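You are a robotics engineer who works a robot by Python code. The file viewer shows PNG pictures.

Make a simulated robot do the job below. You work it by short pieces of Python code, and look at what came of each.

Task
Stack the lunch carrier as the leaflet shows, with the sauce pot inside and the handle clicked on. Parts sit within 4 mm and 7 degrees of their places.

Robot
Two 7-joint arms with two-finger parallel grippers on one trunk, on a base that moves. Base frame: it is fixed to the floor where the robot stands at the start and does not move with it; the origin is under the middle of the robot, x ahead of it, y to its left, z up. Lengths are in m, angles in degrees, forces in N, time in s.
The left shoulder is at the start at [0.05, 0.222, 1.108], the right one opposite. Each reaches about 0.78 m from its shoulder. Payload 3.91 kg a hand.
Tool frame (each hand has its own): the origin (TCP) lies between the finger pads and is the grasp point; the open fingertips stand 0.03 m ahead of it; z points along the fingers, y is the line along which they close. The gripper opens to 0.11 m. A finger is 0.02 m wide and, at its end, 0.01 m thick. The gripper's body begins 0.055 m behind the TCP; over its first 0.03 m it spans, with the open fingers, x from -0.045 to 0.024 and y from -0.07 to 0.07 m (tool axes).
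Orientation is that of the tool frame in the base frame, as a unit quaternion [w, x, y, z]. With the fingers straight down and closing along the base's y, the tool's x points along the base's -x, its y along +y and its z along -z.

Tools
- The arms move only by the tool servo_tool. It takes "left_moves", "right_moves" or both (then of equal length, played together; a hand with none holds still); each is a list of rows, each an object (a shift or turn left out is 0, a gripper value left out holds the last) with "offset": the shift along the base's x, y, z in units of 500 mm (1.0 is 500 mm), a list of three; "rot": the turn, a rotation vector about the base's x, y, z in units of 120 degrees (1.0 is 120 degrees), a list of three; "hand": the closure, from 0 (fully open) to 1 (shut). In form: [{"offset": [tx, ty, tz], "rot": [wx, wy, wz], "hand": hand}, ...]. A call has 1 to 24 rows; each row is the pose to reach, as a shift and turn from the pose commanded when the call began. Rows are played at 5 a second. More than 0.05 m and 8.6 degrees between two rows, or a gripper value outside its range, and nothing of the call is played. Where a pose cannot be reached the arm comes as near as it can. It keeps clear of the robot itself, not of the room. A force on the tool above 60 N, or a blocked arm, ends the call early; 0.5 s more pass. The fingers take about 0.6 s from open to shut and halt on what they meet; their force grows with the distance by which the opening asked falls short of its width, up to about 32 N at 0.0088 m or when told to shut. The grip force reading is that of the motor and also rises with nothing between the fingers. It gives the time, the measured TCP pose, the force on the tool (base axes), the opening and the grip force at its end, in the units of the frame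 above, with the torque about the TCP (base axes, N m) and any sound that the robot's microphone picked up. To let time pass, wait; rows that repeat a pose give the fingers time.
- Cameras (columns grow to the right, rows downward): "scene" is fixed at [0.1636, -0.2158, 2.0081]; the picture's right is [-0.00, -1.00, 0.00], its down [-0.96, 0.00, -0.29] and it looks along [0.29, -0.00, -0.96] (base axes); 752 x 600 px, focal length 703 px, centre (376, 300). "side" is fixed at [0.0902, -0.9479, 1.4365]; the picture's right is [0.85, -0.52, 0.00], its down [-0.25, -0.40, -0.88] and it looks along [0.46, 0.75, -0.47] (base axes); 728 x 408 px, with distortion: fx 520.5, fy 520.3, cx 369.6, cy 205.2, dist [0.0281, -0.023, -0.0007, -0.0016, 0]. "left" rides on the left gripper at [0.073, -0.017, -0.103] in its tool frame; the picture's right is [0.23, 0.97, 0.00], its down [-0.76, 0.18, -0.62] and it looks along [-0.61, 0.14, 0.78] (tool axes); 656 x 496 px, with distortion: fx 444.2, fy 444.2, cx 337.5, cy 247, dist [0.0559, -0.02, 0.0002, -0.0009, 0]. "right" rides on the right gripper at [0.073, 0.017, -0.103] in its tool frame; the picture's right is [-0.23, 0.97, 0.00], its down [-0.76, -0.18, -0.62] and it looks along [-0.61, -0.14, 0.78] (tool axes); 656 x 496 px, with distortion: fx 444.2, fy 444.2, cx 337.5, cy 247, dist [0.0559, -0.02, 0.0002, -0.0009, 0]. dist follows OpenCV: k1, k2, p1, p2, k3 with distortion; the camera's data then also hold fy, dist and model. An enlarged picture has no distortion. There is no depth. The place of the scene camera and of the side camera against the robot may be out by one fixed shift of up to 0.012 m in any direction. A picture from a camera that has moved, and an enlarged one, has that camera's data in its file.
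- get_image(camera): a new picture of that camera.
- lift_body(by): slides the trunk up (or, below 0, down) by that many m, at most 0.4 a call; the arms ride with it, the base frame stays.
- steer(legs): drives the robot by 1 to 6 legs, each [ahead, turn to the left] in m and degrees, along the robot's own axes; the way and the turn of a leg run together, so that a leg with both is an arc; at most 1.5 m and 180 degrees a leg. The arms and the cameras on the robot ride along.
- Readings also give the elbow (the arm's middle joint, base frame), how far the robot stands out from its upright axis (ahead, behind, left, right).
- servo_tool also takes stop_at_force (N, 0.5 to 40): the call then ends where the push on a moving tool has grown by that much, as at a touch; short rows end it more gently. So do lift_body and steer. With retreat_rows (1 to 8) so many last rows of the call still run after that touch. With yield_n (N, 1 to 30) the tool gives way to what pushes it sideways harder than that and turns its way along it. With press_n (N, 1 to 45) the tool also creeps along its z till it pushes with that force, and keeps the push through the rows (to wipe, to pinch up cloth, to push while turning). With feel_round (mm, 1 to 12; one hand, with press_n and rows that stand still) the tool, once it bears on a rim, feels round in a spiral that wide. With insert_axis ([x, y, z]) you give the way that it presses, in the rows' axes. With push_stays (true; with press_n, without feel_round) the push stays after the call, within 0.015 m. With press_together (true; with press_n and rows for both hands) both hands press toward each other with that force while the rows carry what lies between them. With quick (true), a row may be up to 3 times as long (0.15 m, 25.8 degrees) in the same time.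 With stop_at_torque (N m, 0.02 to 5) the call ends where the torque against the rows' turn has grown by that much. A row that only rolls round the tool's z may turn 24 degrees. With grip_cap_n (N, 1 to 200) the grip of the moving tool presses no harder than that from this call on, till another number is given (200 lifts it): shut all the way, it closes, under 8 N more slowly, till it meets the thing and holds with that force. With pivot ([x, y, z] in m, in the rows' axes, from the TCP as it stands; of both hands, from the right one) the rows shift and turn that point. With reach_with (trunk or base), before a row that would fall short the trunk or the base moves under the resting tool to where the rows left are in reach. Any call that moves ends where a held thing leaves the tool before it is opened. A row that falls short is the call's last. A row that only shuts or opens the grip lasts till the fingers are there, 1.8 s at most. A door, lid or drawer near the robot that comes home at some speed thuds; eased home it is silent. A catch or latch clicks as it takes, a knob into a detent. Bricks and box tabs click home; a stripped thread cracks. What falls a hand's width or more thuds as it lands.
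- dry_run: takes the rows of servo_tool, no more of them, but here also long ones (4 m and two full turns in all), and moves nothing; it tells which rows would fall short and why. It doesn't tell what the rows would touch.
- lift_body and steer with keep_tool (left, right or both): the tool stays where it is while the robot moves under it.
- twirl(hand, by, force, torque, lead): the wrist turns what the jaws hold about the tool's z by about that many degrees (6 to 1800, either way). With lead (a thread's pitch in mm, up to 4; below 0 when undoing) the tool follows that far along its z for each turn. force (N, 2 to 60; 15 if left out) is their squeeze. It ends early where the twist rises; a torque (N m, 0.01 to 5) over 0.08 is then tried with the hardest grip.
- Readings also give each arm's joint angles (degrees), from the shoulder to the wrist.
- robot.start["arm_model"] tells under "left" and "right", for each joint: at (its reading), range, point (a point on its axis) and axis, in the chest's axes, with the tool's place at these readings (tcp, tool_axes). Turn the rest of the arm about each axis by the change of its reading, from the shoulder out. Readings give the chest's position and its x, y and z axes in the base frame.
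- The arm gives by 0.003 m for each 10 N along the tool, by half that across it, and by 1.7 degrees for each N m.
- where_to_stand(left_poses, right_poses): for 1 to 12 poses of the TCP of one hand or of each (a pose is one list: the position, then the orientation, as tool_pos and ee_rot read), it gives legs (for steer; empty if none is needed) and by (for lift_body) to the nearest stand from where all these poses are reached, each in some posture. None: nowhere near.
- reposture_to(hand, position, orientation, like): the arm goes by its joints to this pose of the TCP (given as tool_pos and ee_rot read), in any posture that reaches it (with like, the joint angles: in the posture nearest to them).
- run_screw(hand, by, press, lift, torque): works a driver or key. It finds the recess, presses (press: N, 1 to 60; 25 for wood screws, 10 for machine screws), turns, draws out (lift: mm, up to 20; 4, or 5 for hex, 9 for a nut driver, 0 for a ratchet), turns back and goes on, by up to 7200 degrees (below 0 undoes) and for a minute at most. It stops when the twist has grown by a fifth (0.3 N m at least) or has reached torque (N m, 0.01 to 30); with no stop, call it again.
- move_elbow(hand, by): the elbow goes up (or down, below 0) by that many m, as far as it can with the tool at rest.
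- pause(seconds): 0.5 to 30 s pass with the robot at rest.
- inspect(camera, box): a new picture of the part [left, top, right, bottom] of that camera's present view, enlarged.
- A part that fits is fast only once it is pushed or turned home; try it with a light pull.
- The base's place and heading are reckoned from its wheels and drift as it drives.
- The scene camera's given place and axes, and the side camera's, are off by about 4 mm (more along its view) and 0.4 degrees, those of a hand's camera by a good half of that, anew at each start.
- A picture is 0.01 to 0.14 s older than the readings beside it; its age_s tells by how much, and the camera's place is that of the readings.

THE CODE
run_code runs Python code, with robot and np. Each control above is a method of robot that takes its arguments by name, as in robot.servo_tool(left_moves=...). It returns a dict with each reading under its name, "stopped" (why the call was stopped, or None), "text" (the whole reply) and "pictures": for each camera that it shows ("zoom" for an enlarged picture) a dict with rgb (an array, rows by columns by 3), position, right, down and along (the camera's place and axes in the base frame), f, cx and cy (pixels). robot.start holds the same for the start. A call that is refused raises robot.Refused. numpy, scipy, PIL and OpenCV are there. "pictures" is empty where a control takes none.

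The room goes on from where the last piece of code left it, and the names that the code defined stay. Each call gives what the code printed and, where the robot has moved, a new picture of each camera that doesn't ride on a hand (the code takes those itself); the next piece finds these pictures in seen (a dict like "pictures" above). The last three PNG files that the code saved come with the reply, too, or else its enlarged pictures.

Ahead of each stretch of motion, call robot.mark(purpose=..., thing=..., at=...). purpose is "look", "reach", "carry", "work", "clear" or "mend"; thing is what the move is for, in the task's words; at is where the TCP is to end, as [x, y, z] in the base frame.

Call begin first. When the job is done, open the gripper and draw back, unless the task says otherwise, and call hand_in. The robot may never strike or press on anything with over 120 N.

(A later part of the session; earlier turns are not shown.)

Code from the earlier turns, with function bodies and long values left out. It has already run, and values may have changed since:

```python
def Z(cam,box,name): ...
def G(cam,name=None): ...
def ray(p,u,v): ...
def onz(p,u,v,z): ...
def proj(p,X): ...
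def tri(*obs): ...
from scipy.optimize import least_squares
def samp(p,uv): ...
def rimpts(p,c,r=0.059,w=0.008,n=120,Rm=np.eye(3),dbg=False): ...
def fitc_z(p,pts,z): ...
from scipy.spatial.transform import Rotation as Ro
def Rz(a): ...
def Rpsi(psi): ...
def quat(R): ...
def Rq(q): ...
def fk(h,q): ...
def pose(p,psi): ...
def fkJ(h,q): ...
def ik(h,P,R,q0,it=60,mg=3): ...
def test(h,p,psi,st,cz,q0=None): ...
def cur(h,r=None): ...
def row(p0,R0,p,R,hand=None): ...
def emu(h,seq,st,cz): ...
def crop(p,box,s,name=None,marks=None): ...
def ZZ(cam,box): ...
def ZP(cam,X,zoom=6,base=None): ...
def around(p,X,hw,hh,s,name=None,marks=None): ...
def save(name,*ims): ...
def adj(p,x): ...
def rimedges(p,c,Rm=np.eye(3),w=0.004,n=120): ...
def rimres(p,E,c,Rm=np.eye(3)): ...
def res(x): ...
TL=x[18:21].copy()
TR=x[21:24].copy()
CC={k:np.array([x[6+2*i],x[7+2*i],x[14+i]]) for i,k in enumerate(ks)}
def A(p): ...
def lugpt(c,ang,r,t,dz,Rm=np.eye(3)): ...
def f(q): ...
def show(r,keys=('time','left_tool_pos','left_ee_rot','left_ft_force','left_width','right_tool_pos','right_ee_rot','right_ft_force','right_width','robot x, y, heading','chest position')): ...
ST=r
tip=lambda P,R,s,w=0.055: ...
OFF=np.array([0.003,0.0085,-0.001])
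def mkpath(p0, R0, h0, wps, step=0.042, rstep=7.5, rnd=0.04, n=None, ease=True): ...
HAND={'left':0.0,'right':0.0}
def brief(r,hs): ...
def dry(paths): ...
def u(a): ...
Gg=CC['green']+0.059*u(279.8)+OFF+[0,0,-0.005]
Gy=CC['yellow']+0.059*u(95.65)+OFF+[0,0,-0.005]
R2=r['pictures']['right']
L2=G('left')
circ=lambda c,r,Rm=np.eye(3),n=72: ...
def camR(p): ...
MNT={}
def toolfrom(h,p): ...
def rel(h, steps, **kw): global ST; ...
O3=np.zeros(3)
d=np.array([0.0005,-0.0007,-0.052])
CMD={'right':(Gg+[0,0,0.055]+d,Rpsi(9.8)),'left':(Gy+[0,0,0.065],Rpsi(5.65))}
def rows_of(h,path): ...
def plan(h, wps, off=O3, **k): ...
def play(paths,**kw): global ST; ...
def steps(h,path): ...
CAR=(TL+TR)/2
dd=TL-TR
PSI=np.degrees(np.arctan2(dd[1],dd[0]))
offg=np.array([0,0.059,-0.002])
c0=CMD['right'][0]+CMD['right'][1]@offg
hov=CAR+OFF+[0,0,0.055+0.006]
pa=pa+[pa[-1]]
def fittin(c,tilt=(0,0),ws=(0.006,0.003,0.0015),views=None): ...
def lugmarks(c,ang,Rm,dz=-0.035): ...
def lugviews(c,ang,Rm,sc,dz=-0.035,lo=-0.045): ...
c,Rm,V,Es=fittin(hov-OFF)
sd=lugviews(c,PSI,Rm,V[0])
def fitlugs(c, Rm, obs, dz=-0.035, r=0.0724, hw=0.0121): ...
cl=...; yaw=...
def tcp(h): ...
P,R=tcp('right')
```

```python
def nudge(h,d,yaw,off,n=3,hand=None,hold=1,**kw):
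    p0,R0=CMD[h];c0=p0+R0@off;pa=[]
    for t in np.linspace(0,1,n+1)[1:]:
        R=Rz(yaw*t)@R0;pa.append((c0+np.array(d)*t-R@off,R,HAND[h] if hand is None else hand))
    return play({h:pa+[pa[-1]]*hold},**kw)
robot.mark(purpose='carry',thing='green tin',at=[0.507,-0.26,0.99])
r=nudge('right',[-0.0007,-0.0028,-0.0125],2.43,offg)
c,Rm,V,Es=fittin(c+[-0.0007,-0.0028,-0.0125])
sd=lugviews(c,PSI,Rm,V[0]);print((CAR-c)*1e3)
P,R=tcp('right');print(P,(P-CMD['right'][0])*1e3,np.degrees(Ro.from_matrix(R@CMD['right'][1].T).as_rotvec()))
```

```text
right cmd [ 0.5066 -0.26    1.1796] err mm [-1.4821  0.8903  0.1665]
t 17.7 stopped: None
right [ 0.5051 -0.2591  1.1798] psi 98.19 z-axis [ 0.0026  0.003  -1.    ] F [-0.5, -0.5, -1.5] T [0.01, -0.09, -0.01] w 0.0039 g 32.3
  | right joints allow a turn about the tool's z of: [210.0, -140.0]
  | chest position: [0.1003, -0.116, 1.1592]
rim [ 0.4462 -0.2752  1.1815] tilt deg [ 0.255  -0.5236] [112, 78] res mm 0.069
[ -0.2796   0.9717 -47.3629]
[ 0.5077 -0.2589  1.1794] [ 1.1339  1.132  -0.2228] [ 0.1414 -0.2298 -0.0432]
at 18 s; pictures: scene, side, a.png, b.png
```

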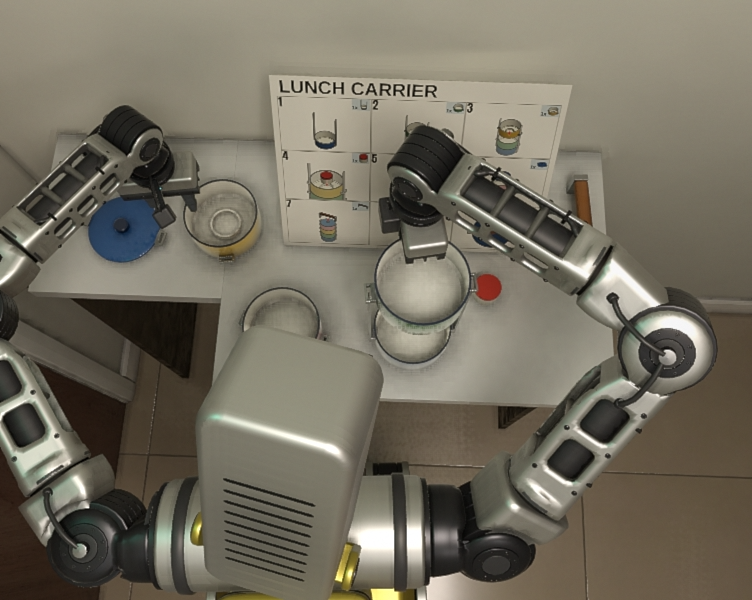

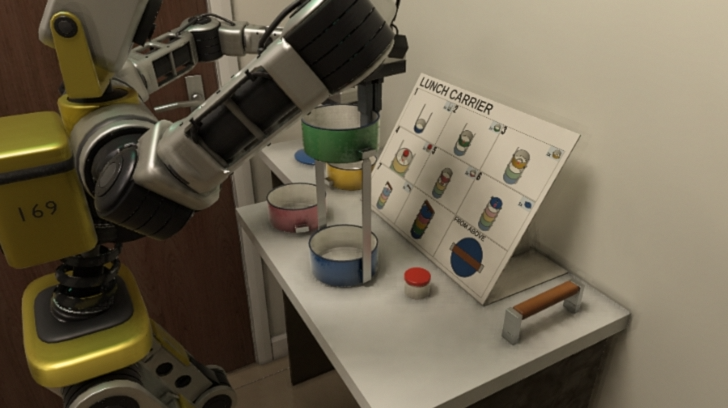

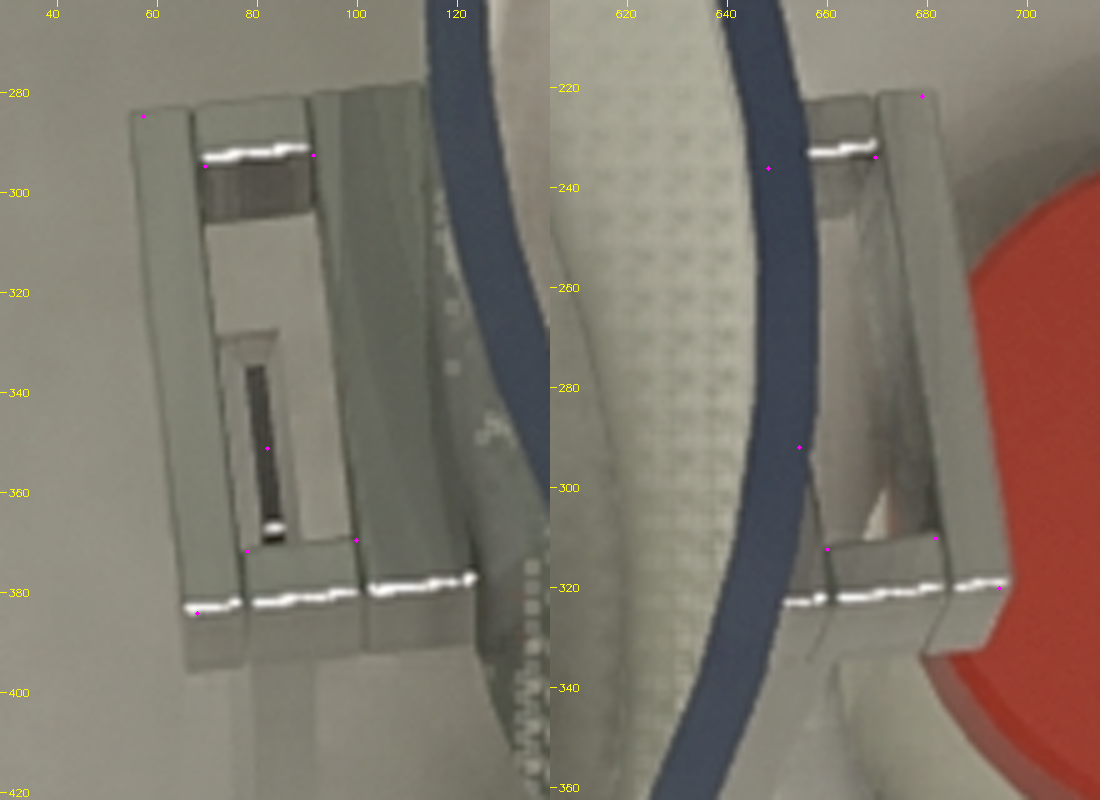

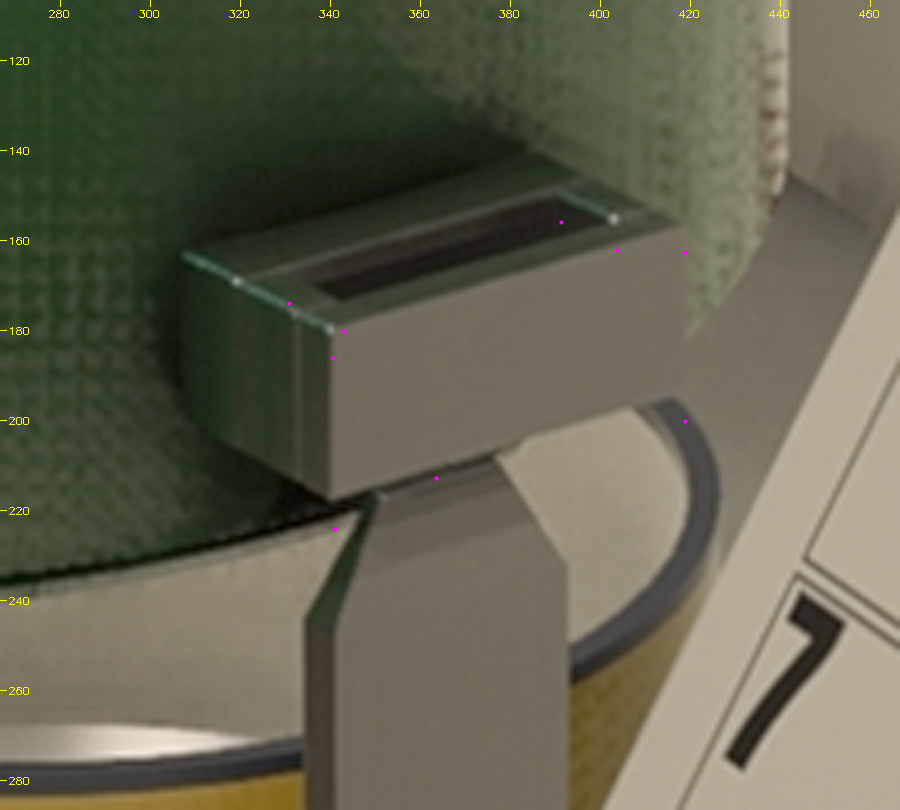

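```python
p0,R0=CMD['right']
pa=[(p0+[0,0.0007,-0.002],R0,1),(p0+[0,0.0007,-0.012],R0,1),(p0+[0,0.0007,-0.03],R0,1),(p0+[0,0.0007,-0.05],R0,1)]
r=play({'right':pa},stop_at_force=5)
def tips(name='a'):
    sc=ZP('scene',CAR);a=A(ZP('side',TL));b=A(ZP('side',TR))
    save(name,around(sc,TL,35,60,4,marks=proj(sc,TL)),around(sc,TR,35,60,4,marks=proj(sc,TR)),around(a,TL,45,60,4,marks=proj(a,TL)),around(b,TR,45,60,4,marks=proj(b,TR)))
    return sc,a,b
tips()
c,Rm,V,Es=fittin(c+[0,0.0007,-0.05]);print((CAR-c)*1e3)
P,R=tcp('right');print(P,(P-CMD['right'][0])*1e3,np.degrees(Ro.from_matrix(R@CMD['right'][1].T).as_rotvec()))
```

```text
right cmd [ 0.5066 -0.2593  1.1296] err mm [ 0.7179 -0.1097 -0.1335]
t 20.2 stopped: None
right [ 0.5073 -0.2594  1.1295] psi 98.19 z-axis [ 0.0026  0.003  -1.    ] F [0.0, 0.1, -2.1] T [0.0, -0.08, -0.04] w 0.0039 g 32.2
  | right joints allow a turn about the tool's z of: [210.0, -140.0]
  | chest position: [0.1003, -0.116, 1.1592]
rim [ 0.4469 -0.2749  1.1325] tilt deg [ 0.2201 -0.1652] [101, 109] res mm 0.059
[-0.9866  0.7054  1.6252]
[ 0.5073 -0.2583  1.1298] [0.7228 1.0106 0.1544] [ 0.1275 -0.1912 -0.0112]
at 20 s; pictures: scene, side, a.png
```

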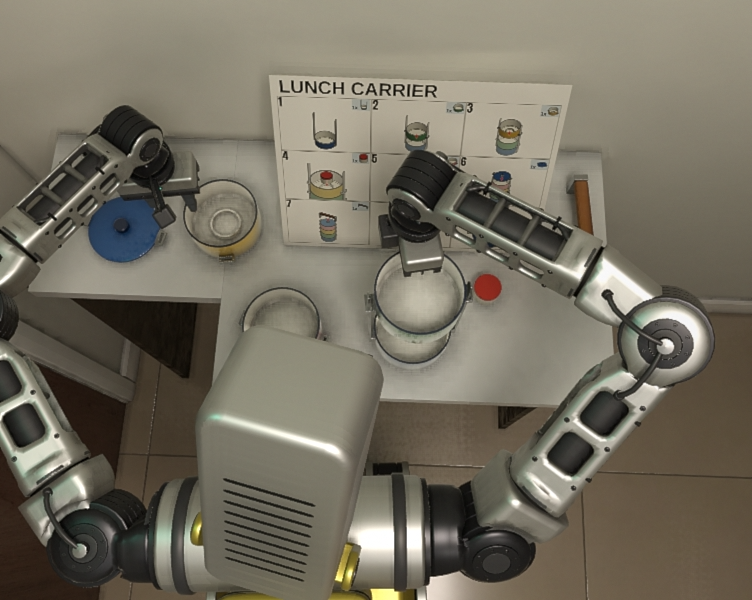

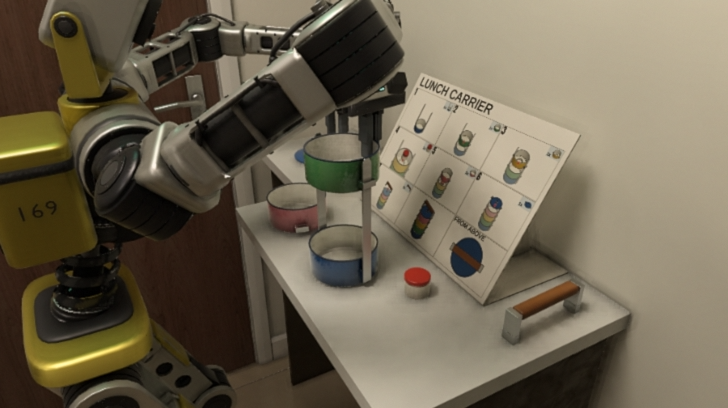

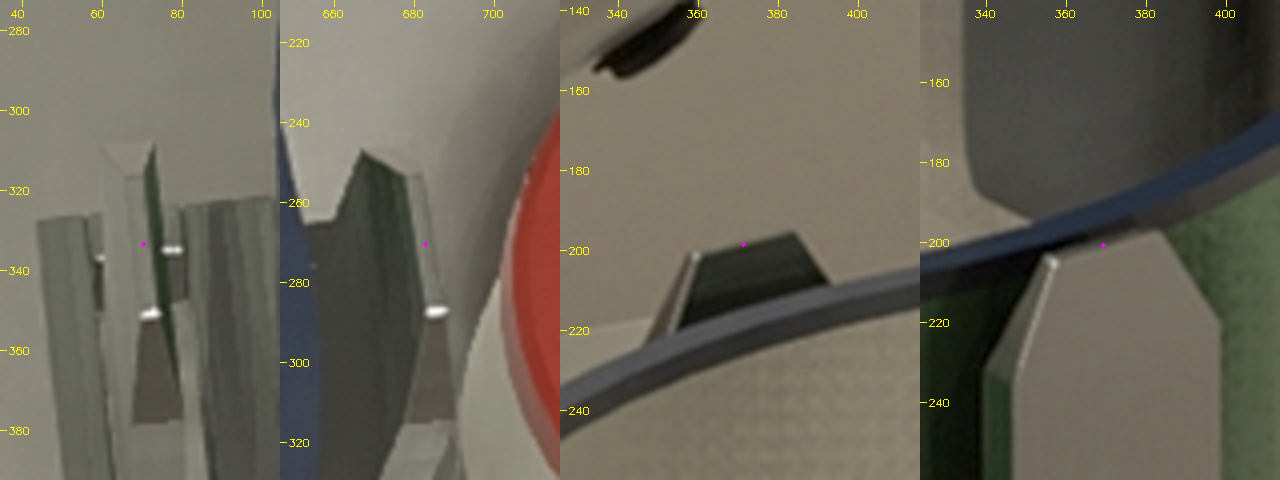

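```python
p0,R0=CMD['right']
pa=[(p0+[-0.0007,0.0005,-z],R0,1) for z in (0.02,0.05,0.08,0.105,0.118,0.122,0.125,0.128,0.131,0.134)]
r=play({'right':pa},stop_at_force=4)
tips()
c,Rm,V,Es=fittin(c+[-0.0007,0.0005,cur('right')[0][2]-p0[2]]);print((CAR-c)*1e3)
p=A(ZP('side',[0.446,-0.274,0.97],zoom=3.5));save('b',crop(p,[100,0,628,408],2))
```

```text
right cmd [ 0.5059 -0.2588  0.9956] err mm [-0.1821 -1.8097  8.5665]
t 26.3 stopped: stopped in row 9 (right hand): the force on the tool changed by as much as was asked; the commanded pose now lies on the row's line, as far along as the tool got
right [ 0.5057 -0.2606  1.0042] psi 98.35 z-axis [ 0.0028  0.0002 -1.    ] F [0.6, -0.4, -1.5] T [0.04, -0.09, 0.02] w 0.0039 g 31.9
  | right joints allow a turn about the tool's z of: [200.0, -140.0]
  | chest position: [0.1002, -0.116, 1.1586]
  | stopped in row 9 (right hand): the force on the tool changed by as much as was asked; the commanded pose now lies on the row's line, as far along as the tool got
rim [ 0.4455 -0.2752  1.0069] tilt deg [ 0.0705 -0.1299] [94, 120] res mm 0.060
[  0.3955   0.9883 127.2137]
at 26 s; pictures: scene, side, a.png, b.png
```

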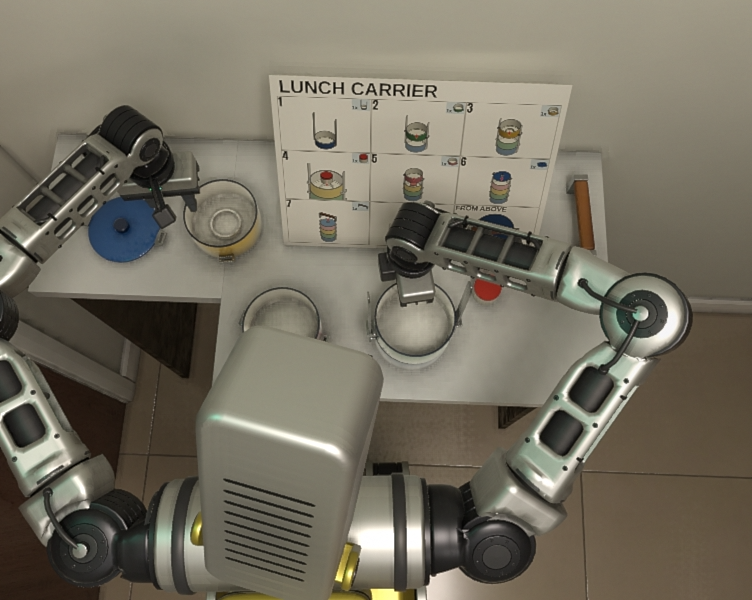

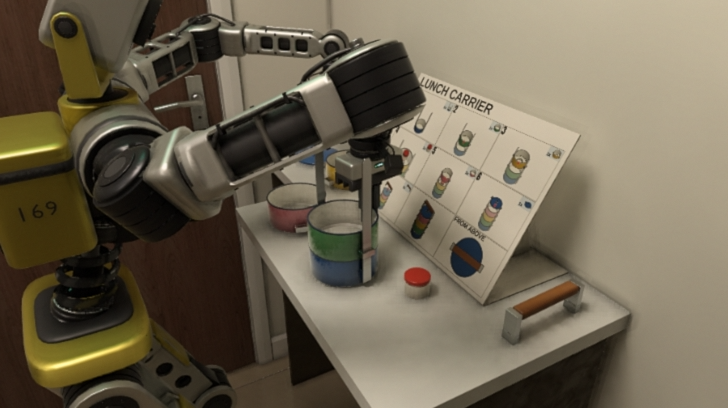

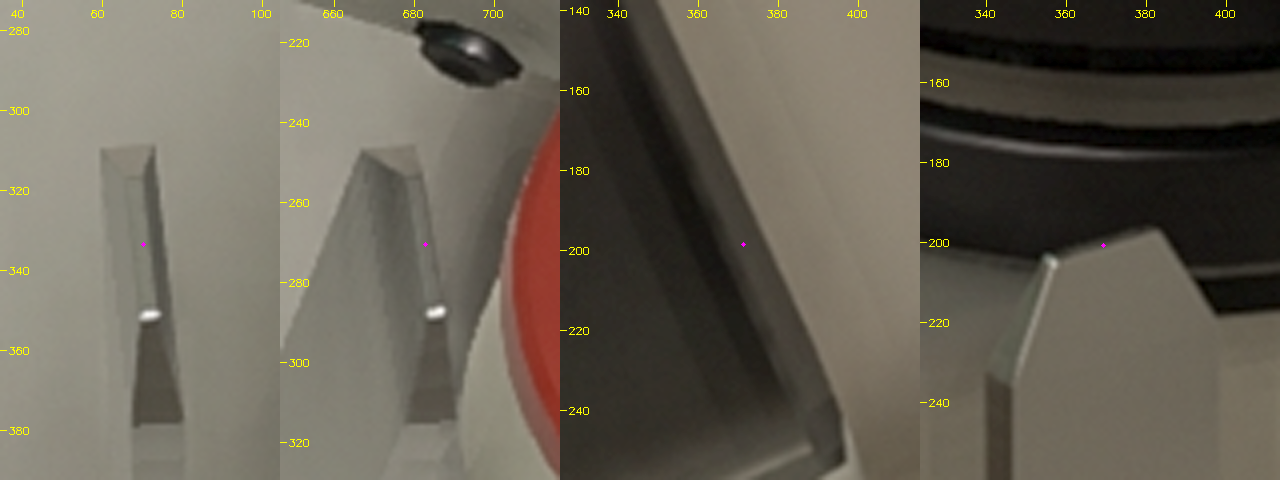

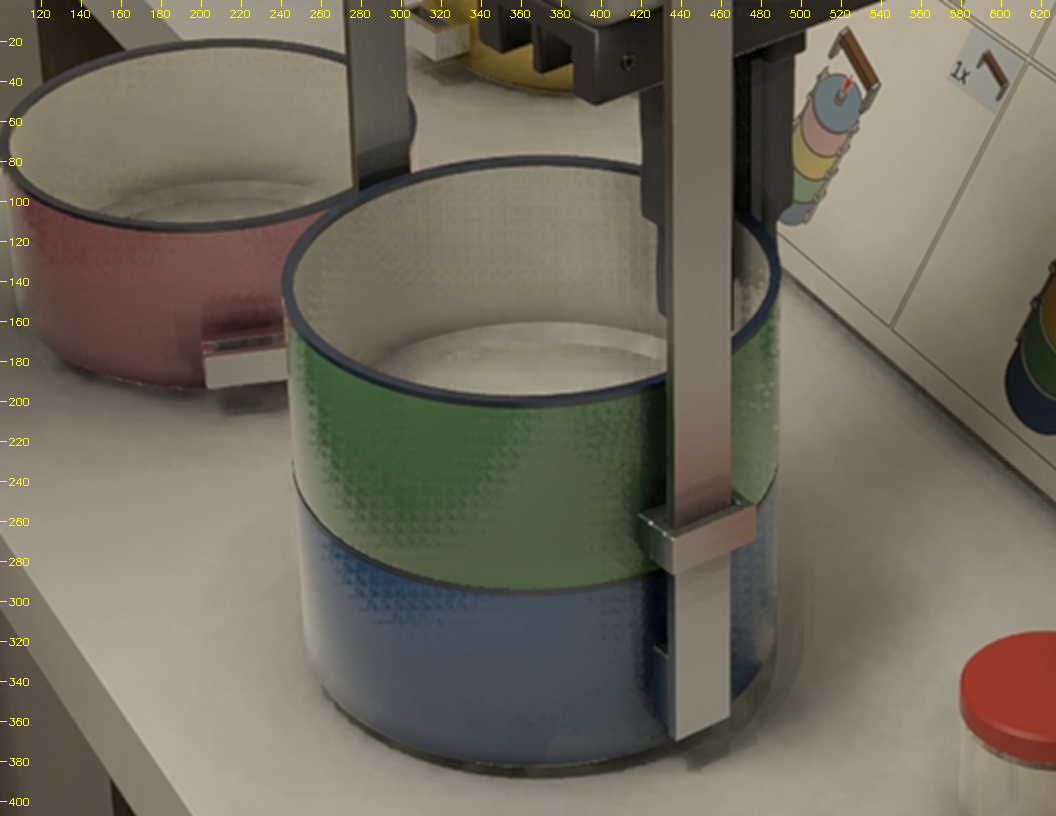

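```python
STK={'green':c.copy()}
P,R=tcp('left');w=0.0196;print(P,CMD['left'][0],R[:,2])
OFFL=np.array([0.0011,0.004,0.0])
pts=np.array(tip(P,R,1,w)+tip(P,R,-1,w))-OFFL
scf=ZP('scene',P-OFFL+[0,0.0,-0.03])
save('a',around(scf,P-OFFL+[0,0,-0.03],150,110,3.2,marks=proj(scf,pts)))
# finger centring in each hand camera
def fingers(h,p,w):
    P,R=toolfrom(h,p);return proj(p,np.array([P+R@np.array([a,s*w,z]) for a in(-0.01,0.01) for s in(-1,1) for z in(0.03,0.0)]))
save('b',crop(L2,[220,100,480,300],3,marks=fingers('left',L2,0.0195)),crop(R2,[200,100,460,300],3,marks=fingers('right',R2,0.0195)))
```

```text
[0.6366 0.1018 1.0121] [0.6358 0.1033 1.0134] [ 0.0002 -0.0048 -1.    ]
at 26 s; pictures: a.png, b.png
```

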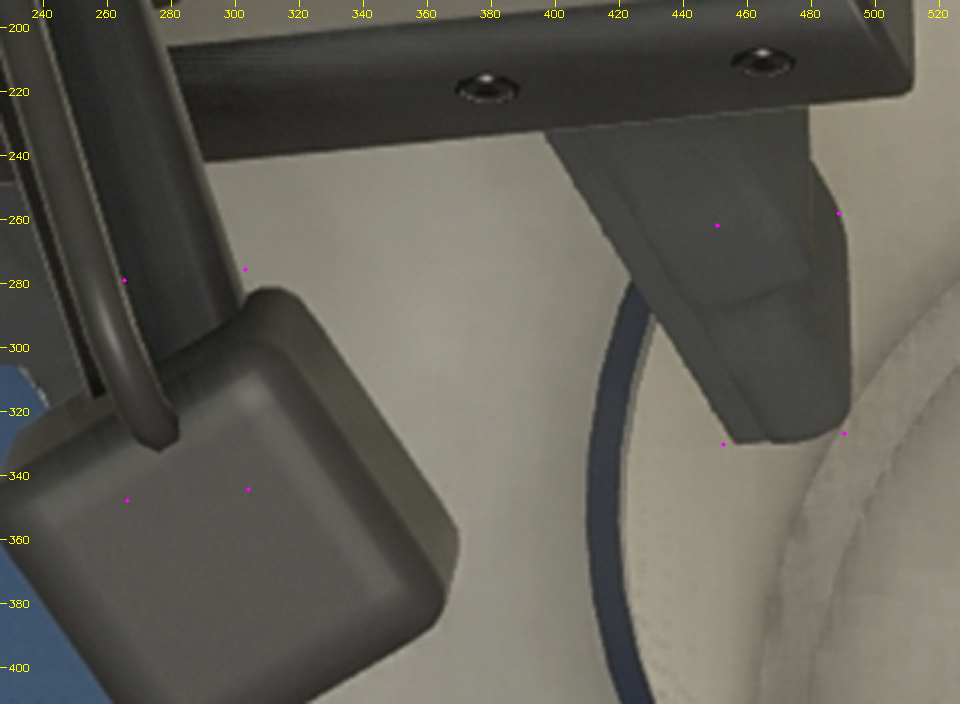

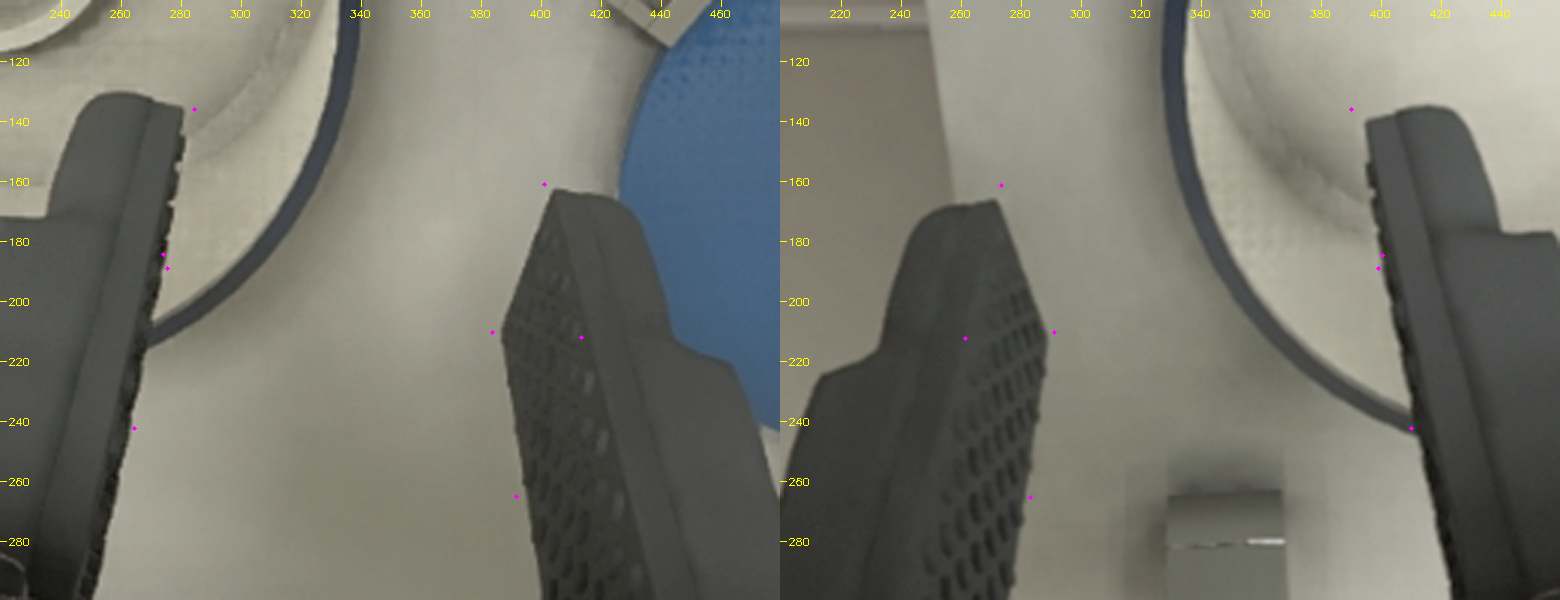

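```python
CMD['right']=(np.array([0.5059,-0.2588,1.004]),R0)
p0,R0=CMD['right']
robot.mark(purpose='clear',thing='green tin',at=[0.525,-0.45,1.2])
HAND['right']=0.76
pr=[(p0,R0,0.82),(p0+[0,0,0.003],R0,0.76)]+plan('right',[(p0+[0.002,0,0.13],R0,0.76),([0.52,-0.32,1.2],Rpsi(103),0.55),([0.525,-0.45,1.2],Rpsi(112),0.4)],rnd=0.04)
l0,RL=CMD['left'];lt=np.array([0.6337,0.0993,0.951])
pl=[(l0+(lt-l0)*[min(1,2*t),min(1,2*t),t],RL,g) for t,g in((0.1,.64),(0.3,.64),(0.55,.64),(0.78,.66),(0.93,.7),(1,.76),(1,.85),(1,1))]
pl=[(l0,RL,0.64)]*(len(pr)-len(pl)-2)+pl
print(steps('right',pr))
if dry({'right':pr,'left':pl}): r=play({'right':pr,'left':pl})
L3=G('left','a')
```

```text
(np.float64(0.04008653295222302), np.float64(2.7731711080201245))
12 rows: every row is in reach
right cmd [ 0.525 -0.45   1.2  ] err mm [-2.1 -0.3 -1.5]
left cmd [0.6337 0.0993 0.951 ] err mm [ 0.6 -1.9  2.3]
t 29.7 stopped: None
right [ 0.5229 -0.4503  1.1985] psi 112.02 z-axis [ 0. -0. -1.] F [-0.7, 0.5, -0.5] T [0.0, 0.0, 0.02] w 0.066 g 0.0
left [0.6343 0.0974 0.9533] psi 5.50 z-axis [-0.002  -0.0001 -1.    ] F [0.5, -0.5, -1.3] T [0.07, -0.05, -0.01] w 0.004 g 31.7
  | left joints allow a turn about the tool's z of: [210.0, -130.0]
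  | right joints allow a turn about the tool's z of: [270.0, -90.0]
  | chest position: [0.0997, -0.1156, 1.1589]
at 30 s; pictures: scene, side, a.png
```

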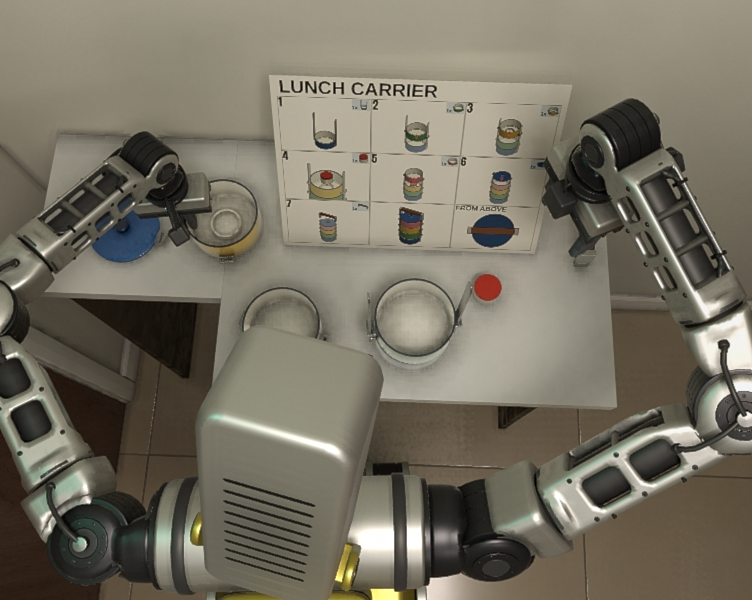

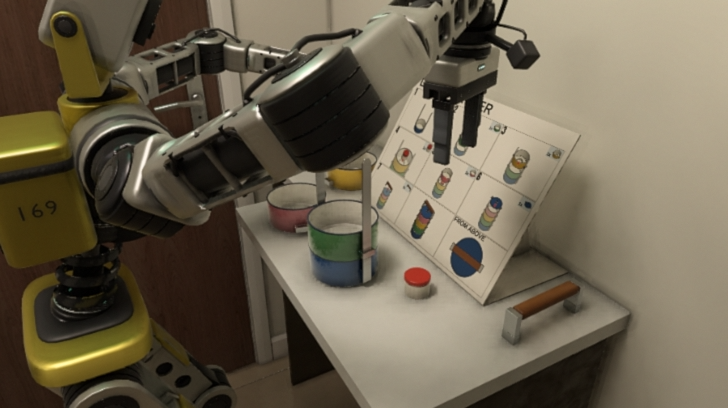

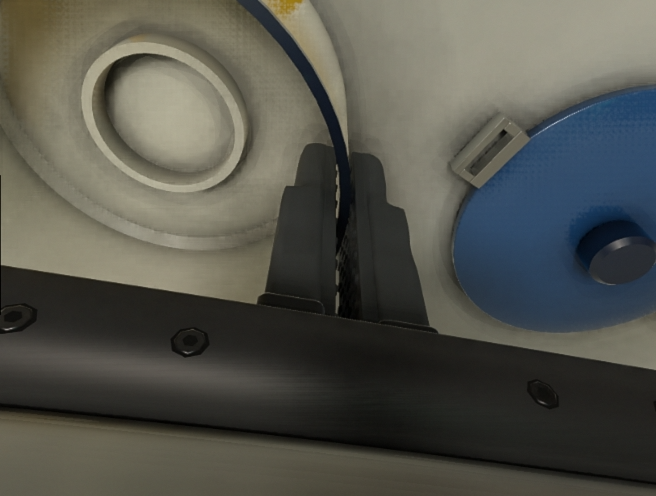

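```python
sc,a,b=tips('a')
py=ZP('scene',CC['yellow']+[0,0,-0.02]);c,Rm,V,Es=fittin(CC['yellow'],views=[py,ZZ('scene',[130,150,300,285])],ws=(0.004,0.002))
E=rimedges(py,CC['yellow'],w=0.004);s=least_squares(lambda q:rimres(py,E,[q[0],q[1],0.9543])/1e-4,CC['yellow'][:2],loss='cauchy',x_scale=1e-3);cy=np.r_[s.x,0.9543];print(cy,len(E))
lp=lugpt(cy,185.65,0.0673,0,-0.035)
save('b',around(py,lp,80,50,6,marks=proj(py,lugmarks(cy,5.65,np.eye(3)))))
P,R=tcp('left');print(P,R.T@(cy+OFFL-P))
G('right','c');
```

```text
rim [0.6379 0.0352 0.9558] tilt deg [0.249  0.0898] [136, 136] res mm 0.035
[0.6385 0.0354 0.9543] 91
[0.6337 0.0983 0.9525] [-0.0003 -0.0592 -0.0017]
at 30 s; pictures: a.png, b.png, c.png
```

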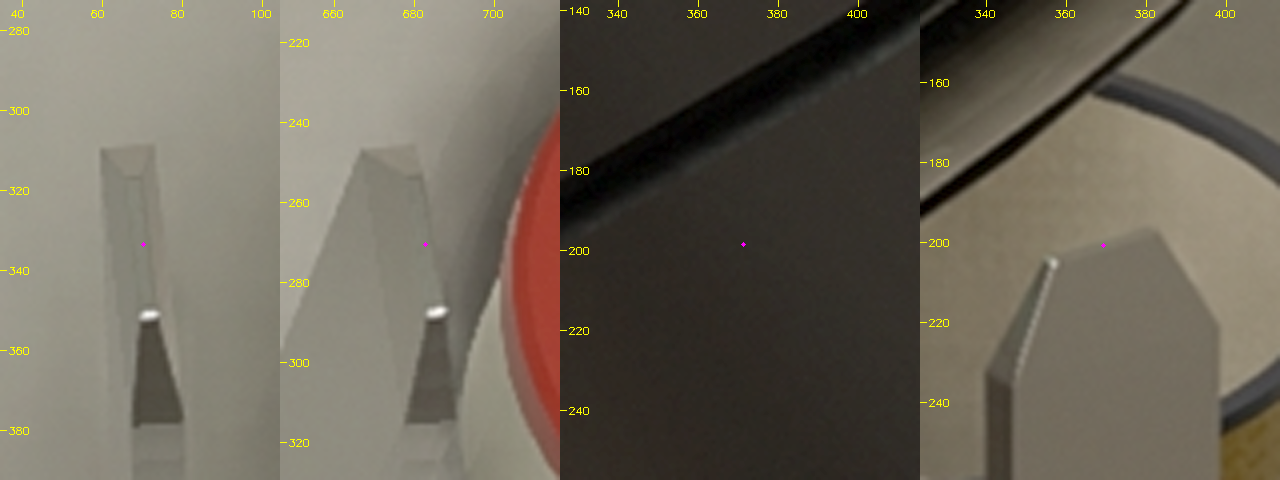

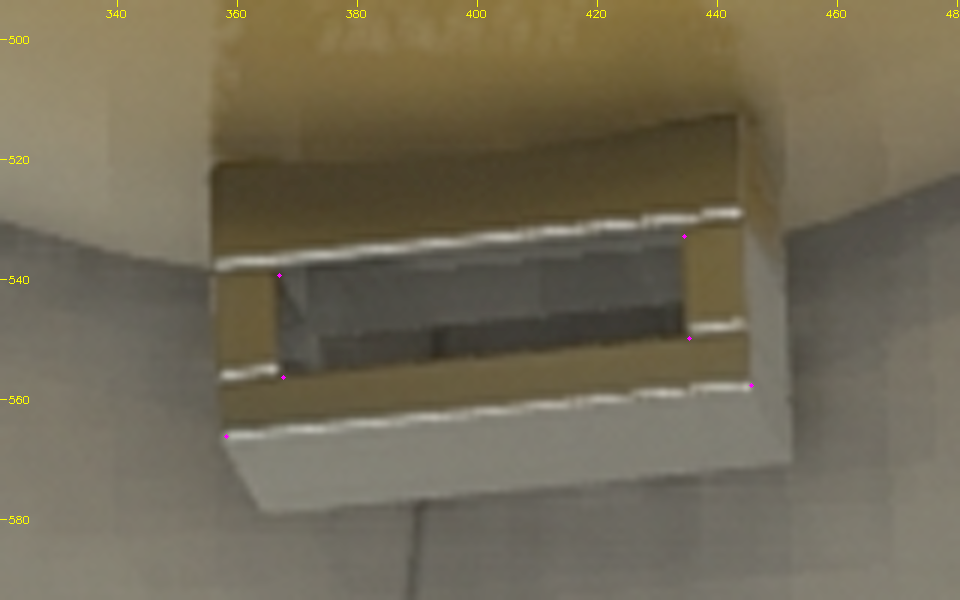

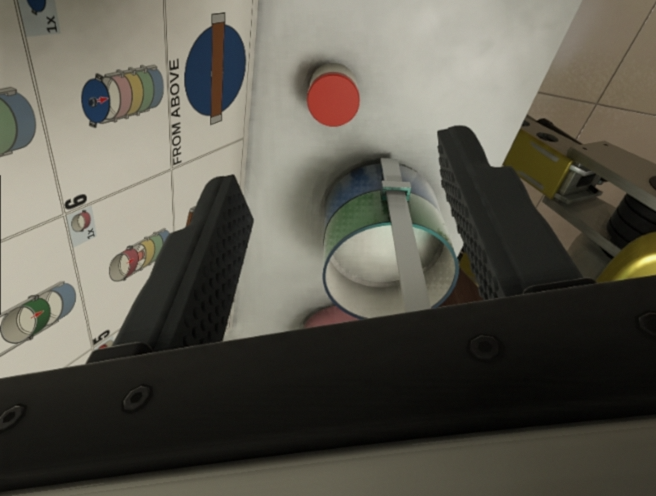

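```python
offy=np.array([0,-0.059,-0.003])
c0=CMD['left'][0]+CMD['left'][1]@offy
hov=CAR+[0.002,0.005,0]+[0,0,0.055+0.005]
PY=PSI-180
pa=plan('left',[(c0+[0,0,0.075],Rpsi(5.65),1),([0.56,0.02,1.19],Rpsi(-25),1),([0.475,-0.09,1.218],Rpsi(-58),1),([hov[0],hov[1]+0.03,1.215],Rpsi(PY+3),1),(hov,Rpsi(PY),1)],off=offy,step=0.037,rnd=0.05)
pa=pa+[pa[-1]]
print(steps('left',pa));print(np.array([p+R@offy for p,R,g in pa]))
if dry({'left':pa}):
    robot.mark(purpose='carry',thing='yellow tin',at=[0.507,-0.263,1.056])
    r=play({'left':pa})
    c,Rm,V,Es=fittin(hov-[0.002,0.005,0]);sd=lugviews(c,PSI,Rm,V[0]);print((CAR-c)*1e3)
    P,R=tcp('left');print(P,(P-CMD['left'][0])*1e3,np.degrees(Ro.from_matrix(R@CMD['left'][1].T).as_rotvec()))
```

```text
(np.float64(0.04074364097239508), np.float64(7.238958613174657))
[[ 0.6395  0.0406  0.9736]
 [ 0.6383  0.0403  1.0093]
 [ 0.63    0.0381  1.0439]
 [ 0.616   0.0345  1.0765]
 [ 0.6003  0.0304  1.1084]
 [ 0.5846  0.0264  1.1402]
 [ 0.5673  0.0187  1.17  ]
 [ 0.5486  0.0028  1.1898]
 [ 0.5299 -0.0189  1.1999]
 [ 0.5113 -0.043   1.206 ]
 [ 0.4932 -0.0683  1.2118]
 [ 0.4777 -0.0989  1.2158]
 [ 0.4673 -0.133   1.2171]
 [ 0.4608 -0.1681  1.2164]
 [ 0.4545 -0.2032  1.2155]
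 [ 0.4492 -0.2382  1.211 ]
 [ 0.4479 -0.2604  1.2003]
 [ 0.4479 -0.2692  1.1941]
 [ 0.4479 -0.2692  1.1941]]
19 rows: every row is in reach
left cmd [ 0.5066 -0.2632  1.1911] err mm [ 96.3081 346.7731 -61.0335]
t 31.6 stopped: stopped in row 8 (left hand): the held thing left the tool; the commanded pose is now the measured one
left [0.6029 0.0836 1.1301] psi -14.25 z-axis [ 0.0012 -0.0062 -1.    ] F [0.1, -0.3, -0.4] T [-0.01, -0.03, -0.01] w 0.0001 g 25.1
  | left joints allow a turn about the tool's z of: [200.0, -150.0]
  | chest position: [0.1004, -0.1163, 1.1565]
  | stopped in row 8 (left hand): the held thing left the tool; the commanded pose is now the measured one
rim [ 0.4427 -0.2723  1.191 ] tilt deg [-8.3302  0.3303] [3, 12] res mm 0.074
[  3.2172  -1.9292 -56.8189]
[0.6029 0.0843 1.1313] [-0.0112  0.7361  1.2236] [-0.1039 -0.0117  0.0409]
at 32 s; pictures: scene, side, a.png, b.png
```

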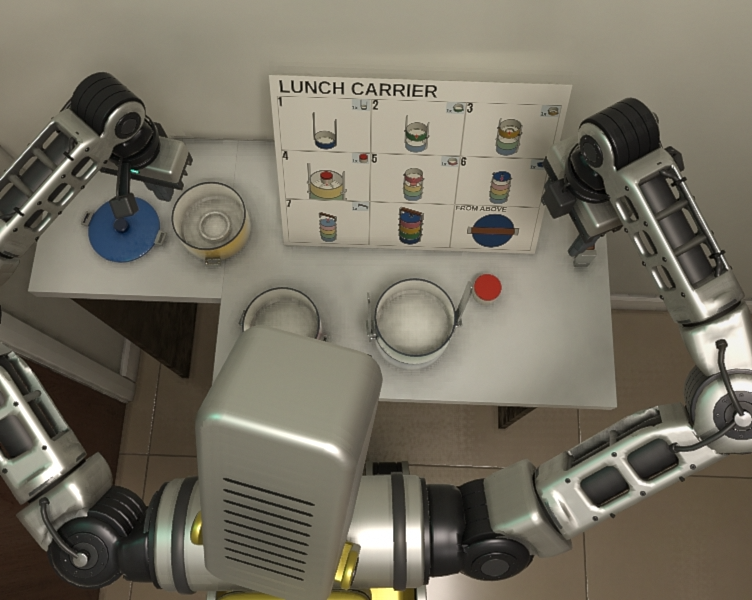

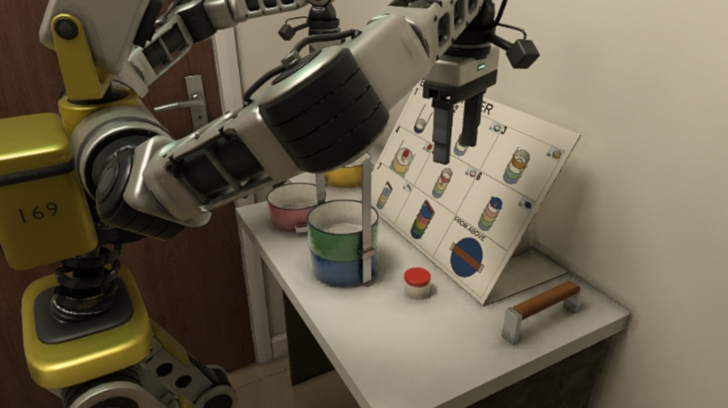

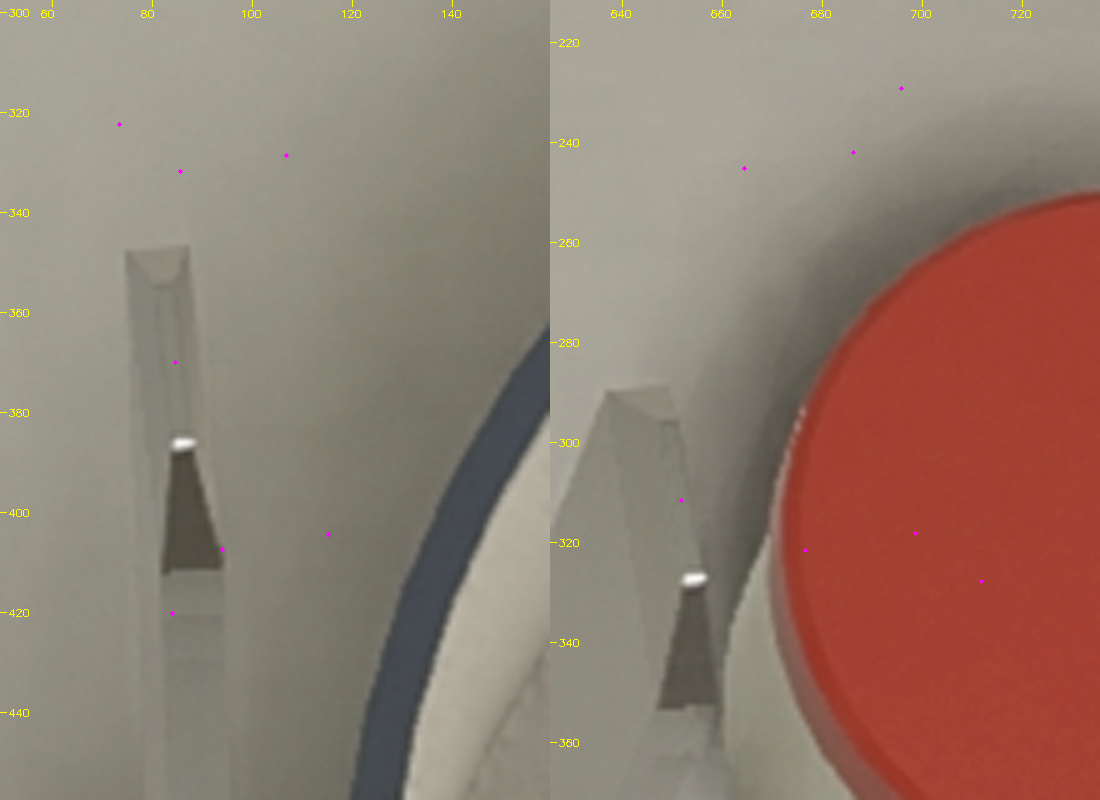

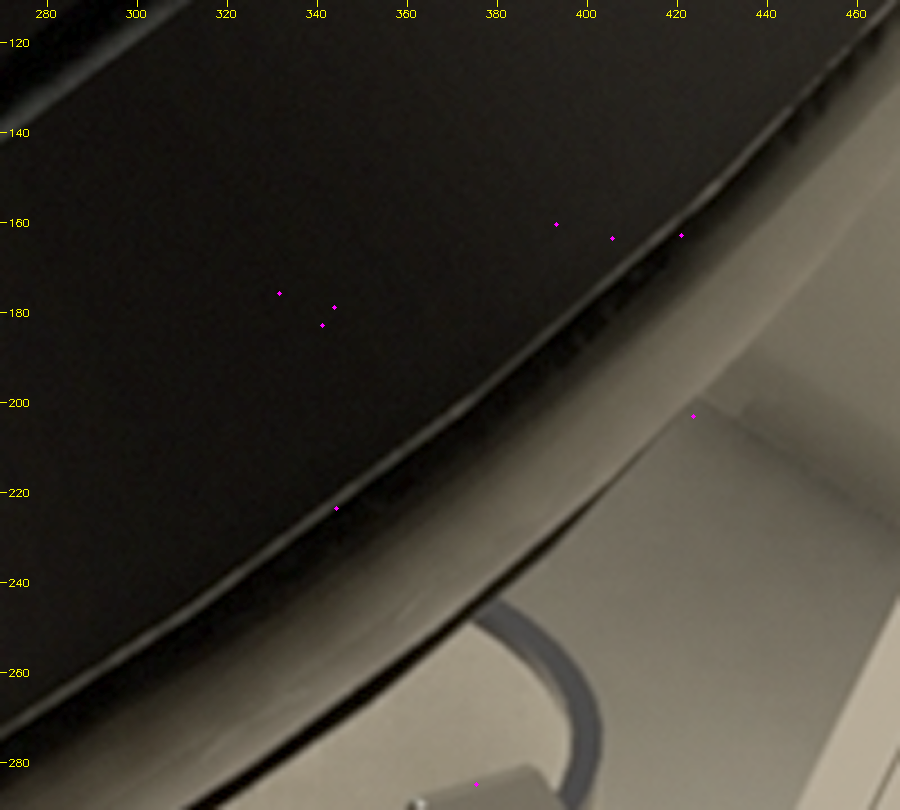

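```python
print(ST['text'])
g=onz(G('scene'),211,221,0.9543);print(g)
py=ZP('scene',g+[0,0,-0.02]);cy=g
for w in(0.006,0.002):
    E=rimedges(py,cy,w=w);s=least_squares(lambda q:rimres(py,E,[q[0],q[1],0.9543])/1e-4,cy[:2],loss='cauchy',x_scale=1e-3);cy=np.r_[s.x,0.9543]
print(cy,len(E),np.median(abs(s.fun))*0.1)
save('a',crop(py,[0,0,752,600],1.5,marks=np.r_[E[:,:2],proj(py,lugmarks(cy,5.65,np.eye(3)))]))
pl_=ZZ('scene',[65,175,190,275]);save('b',crop(pl_,[0,0,752,600],1))
L4=G('left','c')
```

```text
time: 31.6
left_tool_pos: [0.6029, 0.0836, 1.1301]
left_ee_rot: [0.001, 0.124, 0.992, -0.003]
left_ft_force: [0.1, -0.3, -0.4]
left_torque: [-0.01, -0.03, -0.01]
left_width: 0.0001
left_grasp_force: 25.1
left_joint angles: [114.0, 34.7, -96.6, 77.1, 107.9, -101.1, 28.4]
left_elbow: [0.3826, 0.2641, 1.2566]
right_tool_pos: [0.5238, -0.45, 1.1995]
right_ee_rot: [0.001, 0.828, -0.56, 0.0]
right_ft_force: [-0.1, 0.4, 0.4]
right_torque: [-0.01, 0.01, 0.0]
right_width: 0.066
right_grasp_force: 0.0
right_joint angles: [-36.2, 126.1, 58.2, 87.0, 118.6, -105.7, -83.2]
right_elbow: [0.274, -0.5649, 1.3019]
left joints allow a turn about the tool's z of: [200.0, -150.0]
trunk travel left (down, up): [-0.398, 0.084]
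robot x, y, heading: [0.0989, -0.1104, 0.5]
stands out: [0.551, 0.293, 0.441, 0.522]
chest position: [0.1004, -0.1163, 1.1565]
chest axes: [[1.0, 0.0069, 0.0001], [-0.0069, 1.0, 0.0], [-0.0001, 0.0, 1.0]]
stopped in row 8 (left hand): the held thing left the tool; the commanded pose is now the measured one
[0.624  0.0503 0.9543]
[0.6341 0.0548 0.9543] 119 0.05685067870527349
at 32 s; pictures: a.png, b.png, c.png
```

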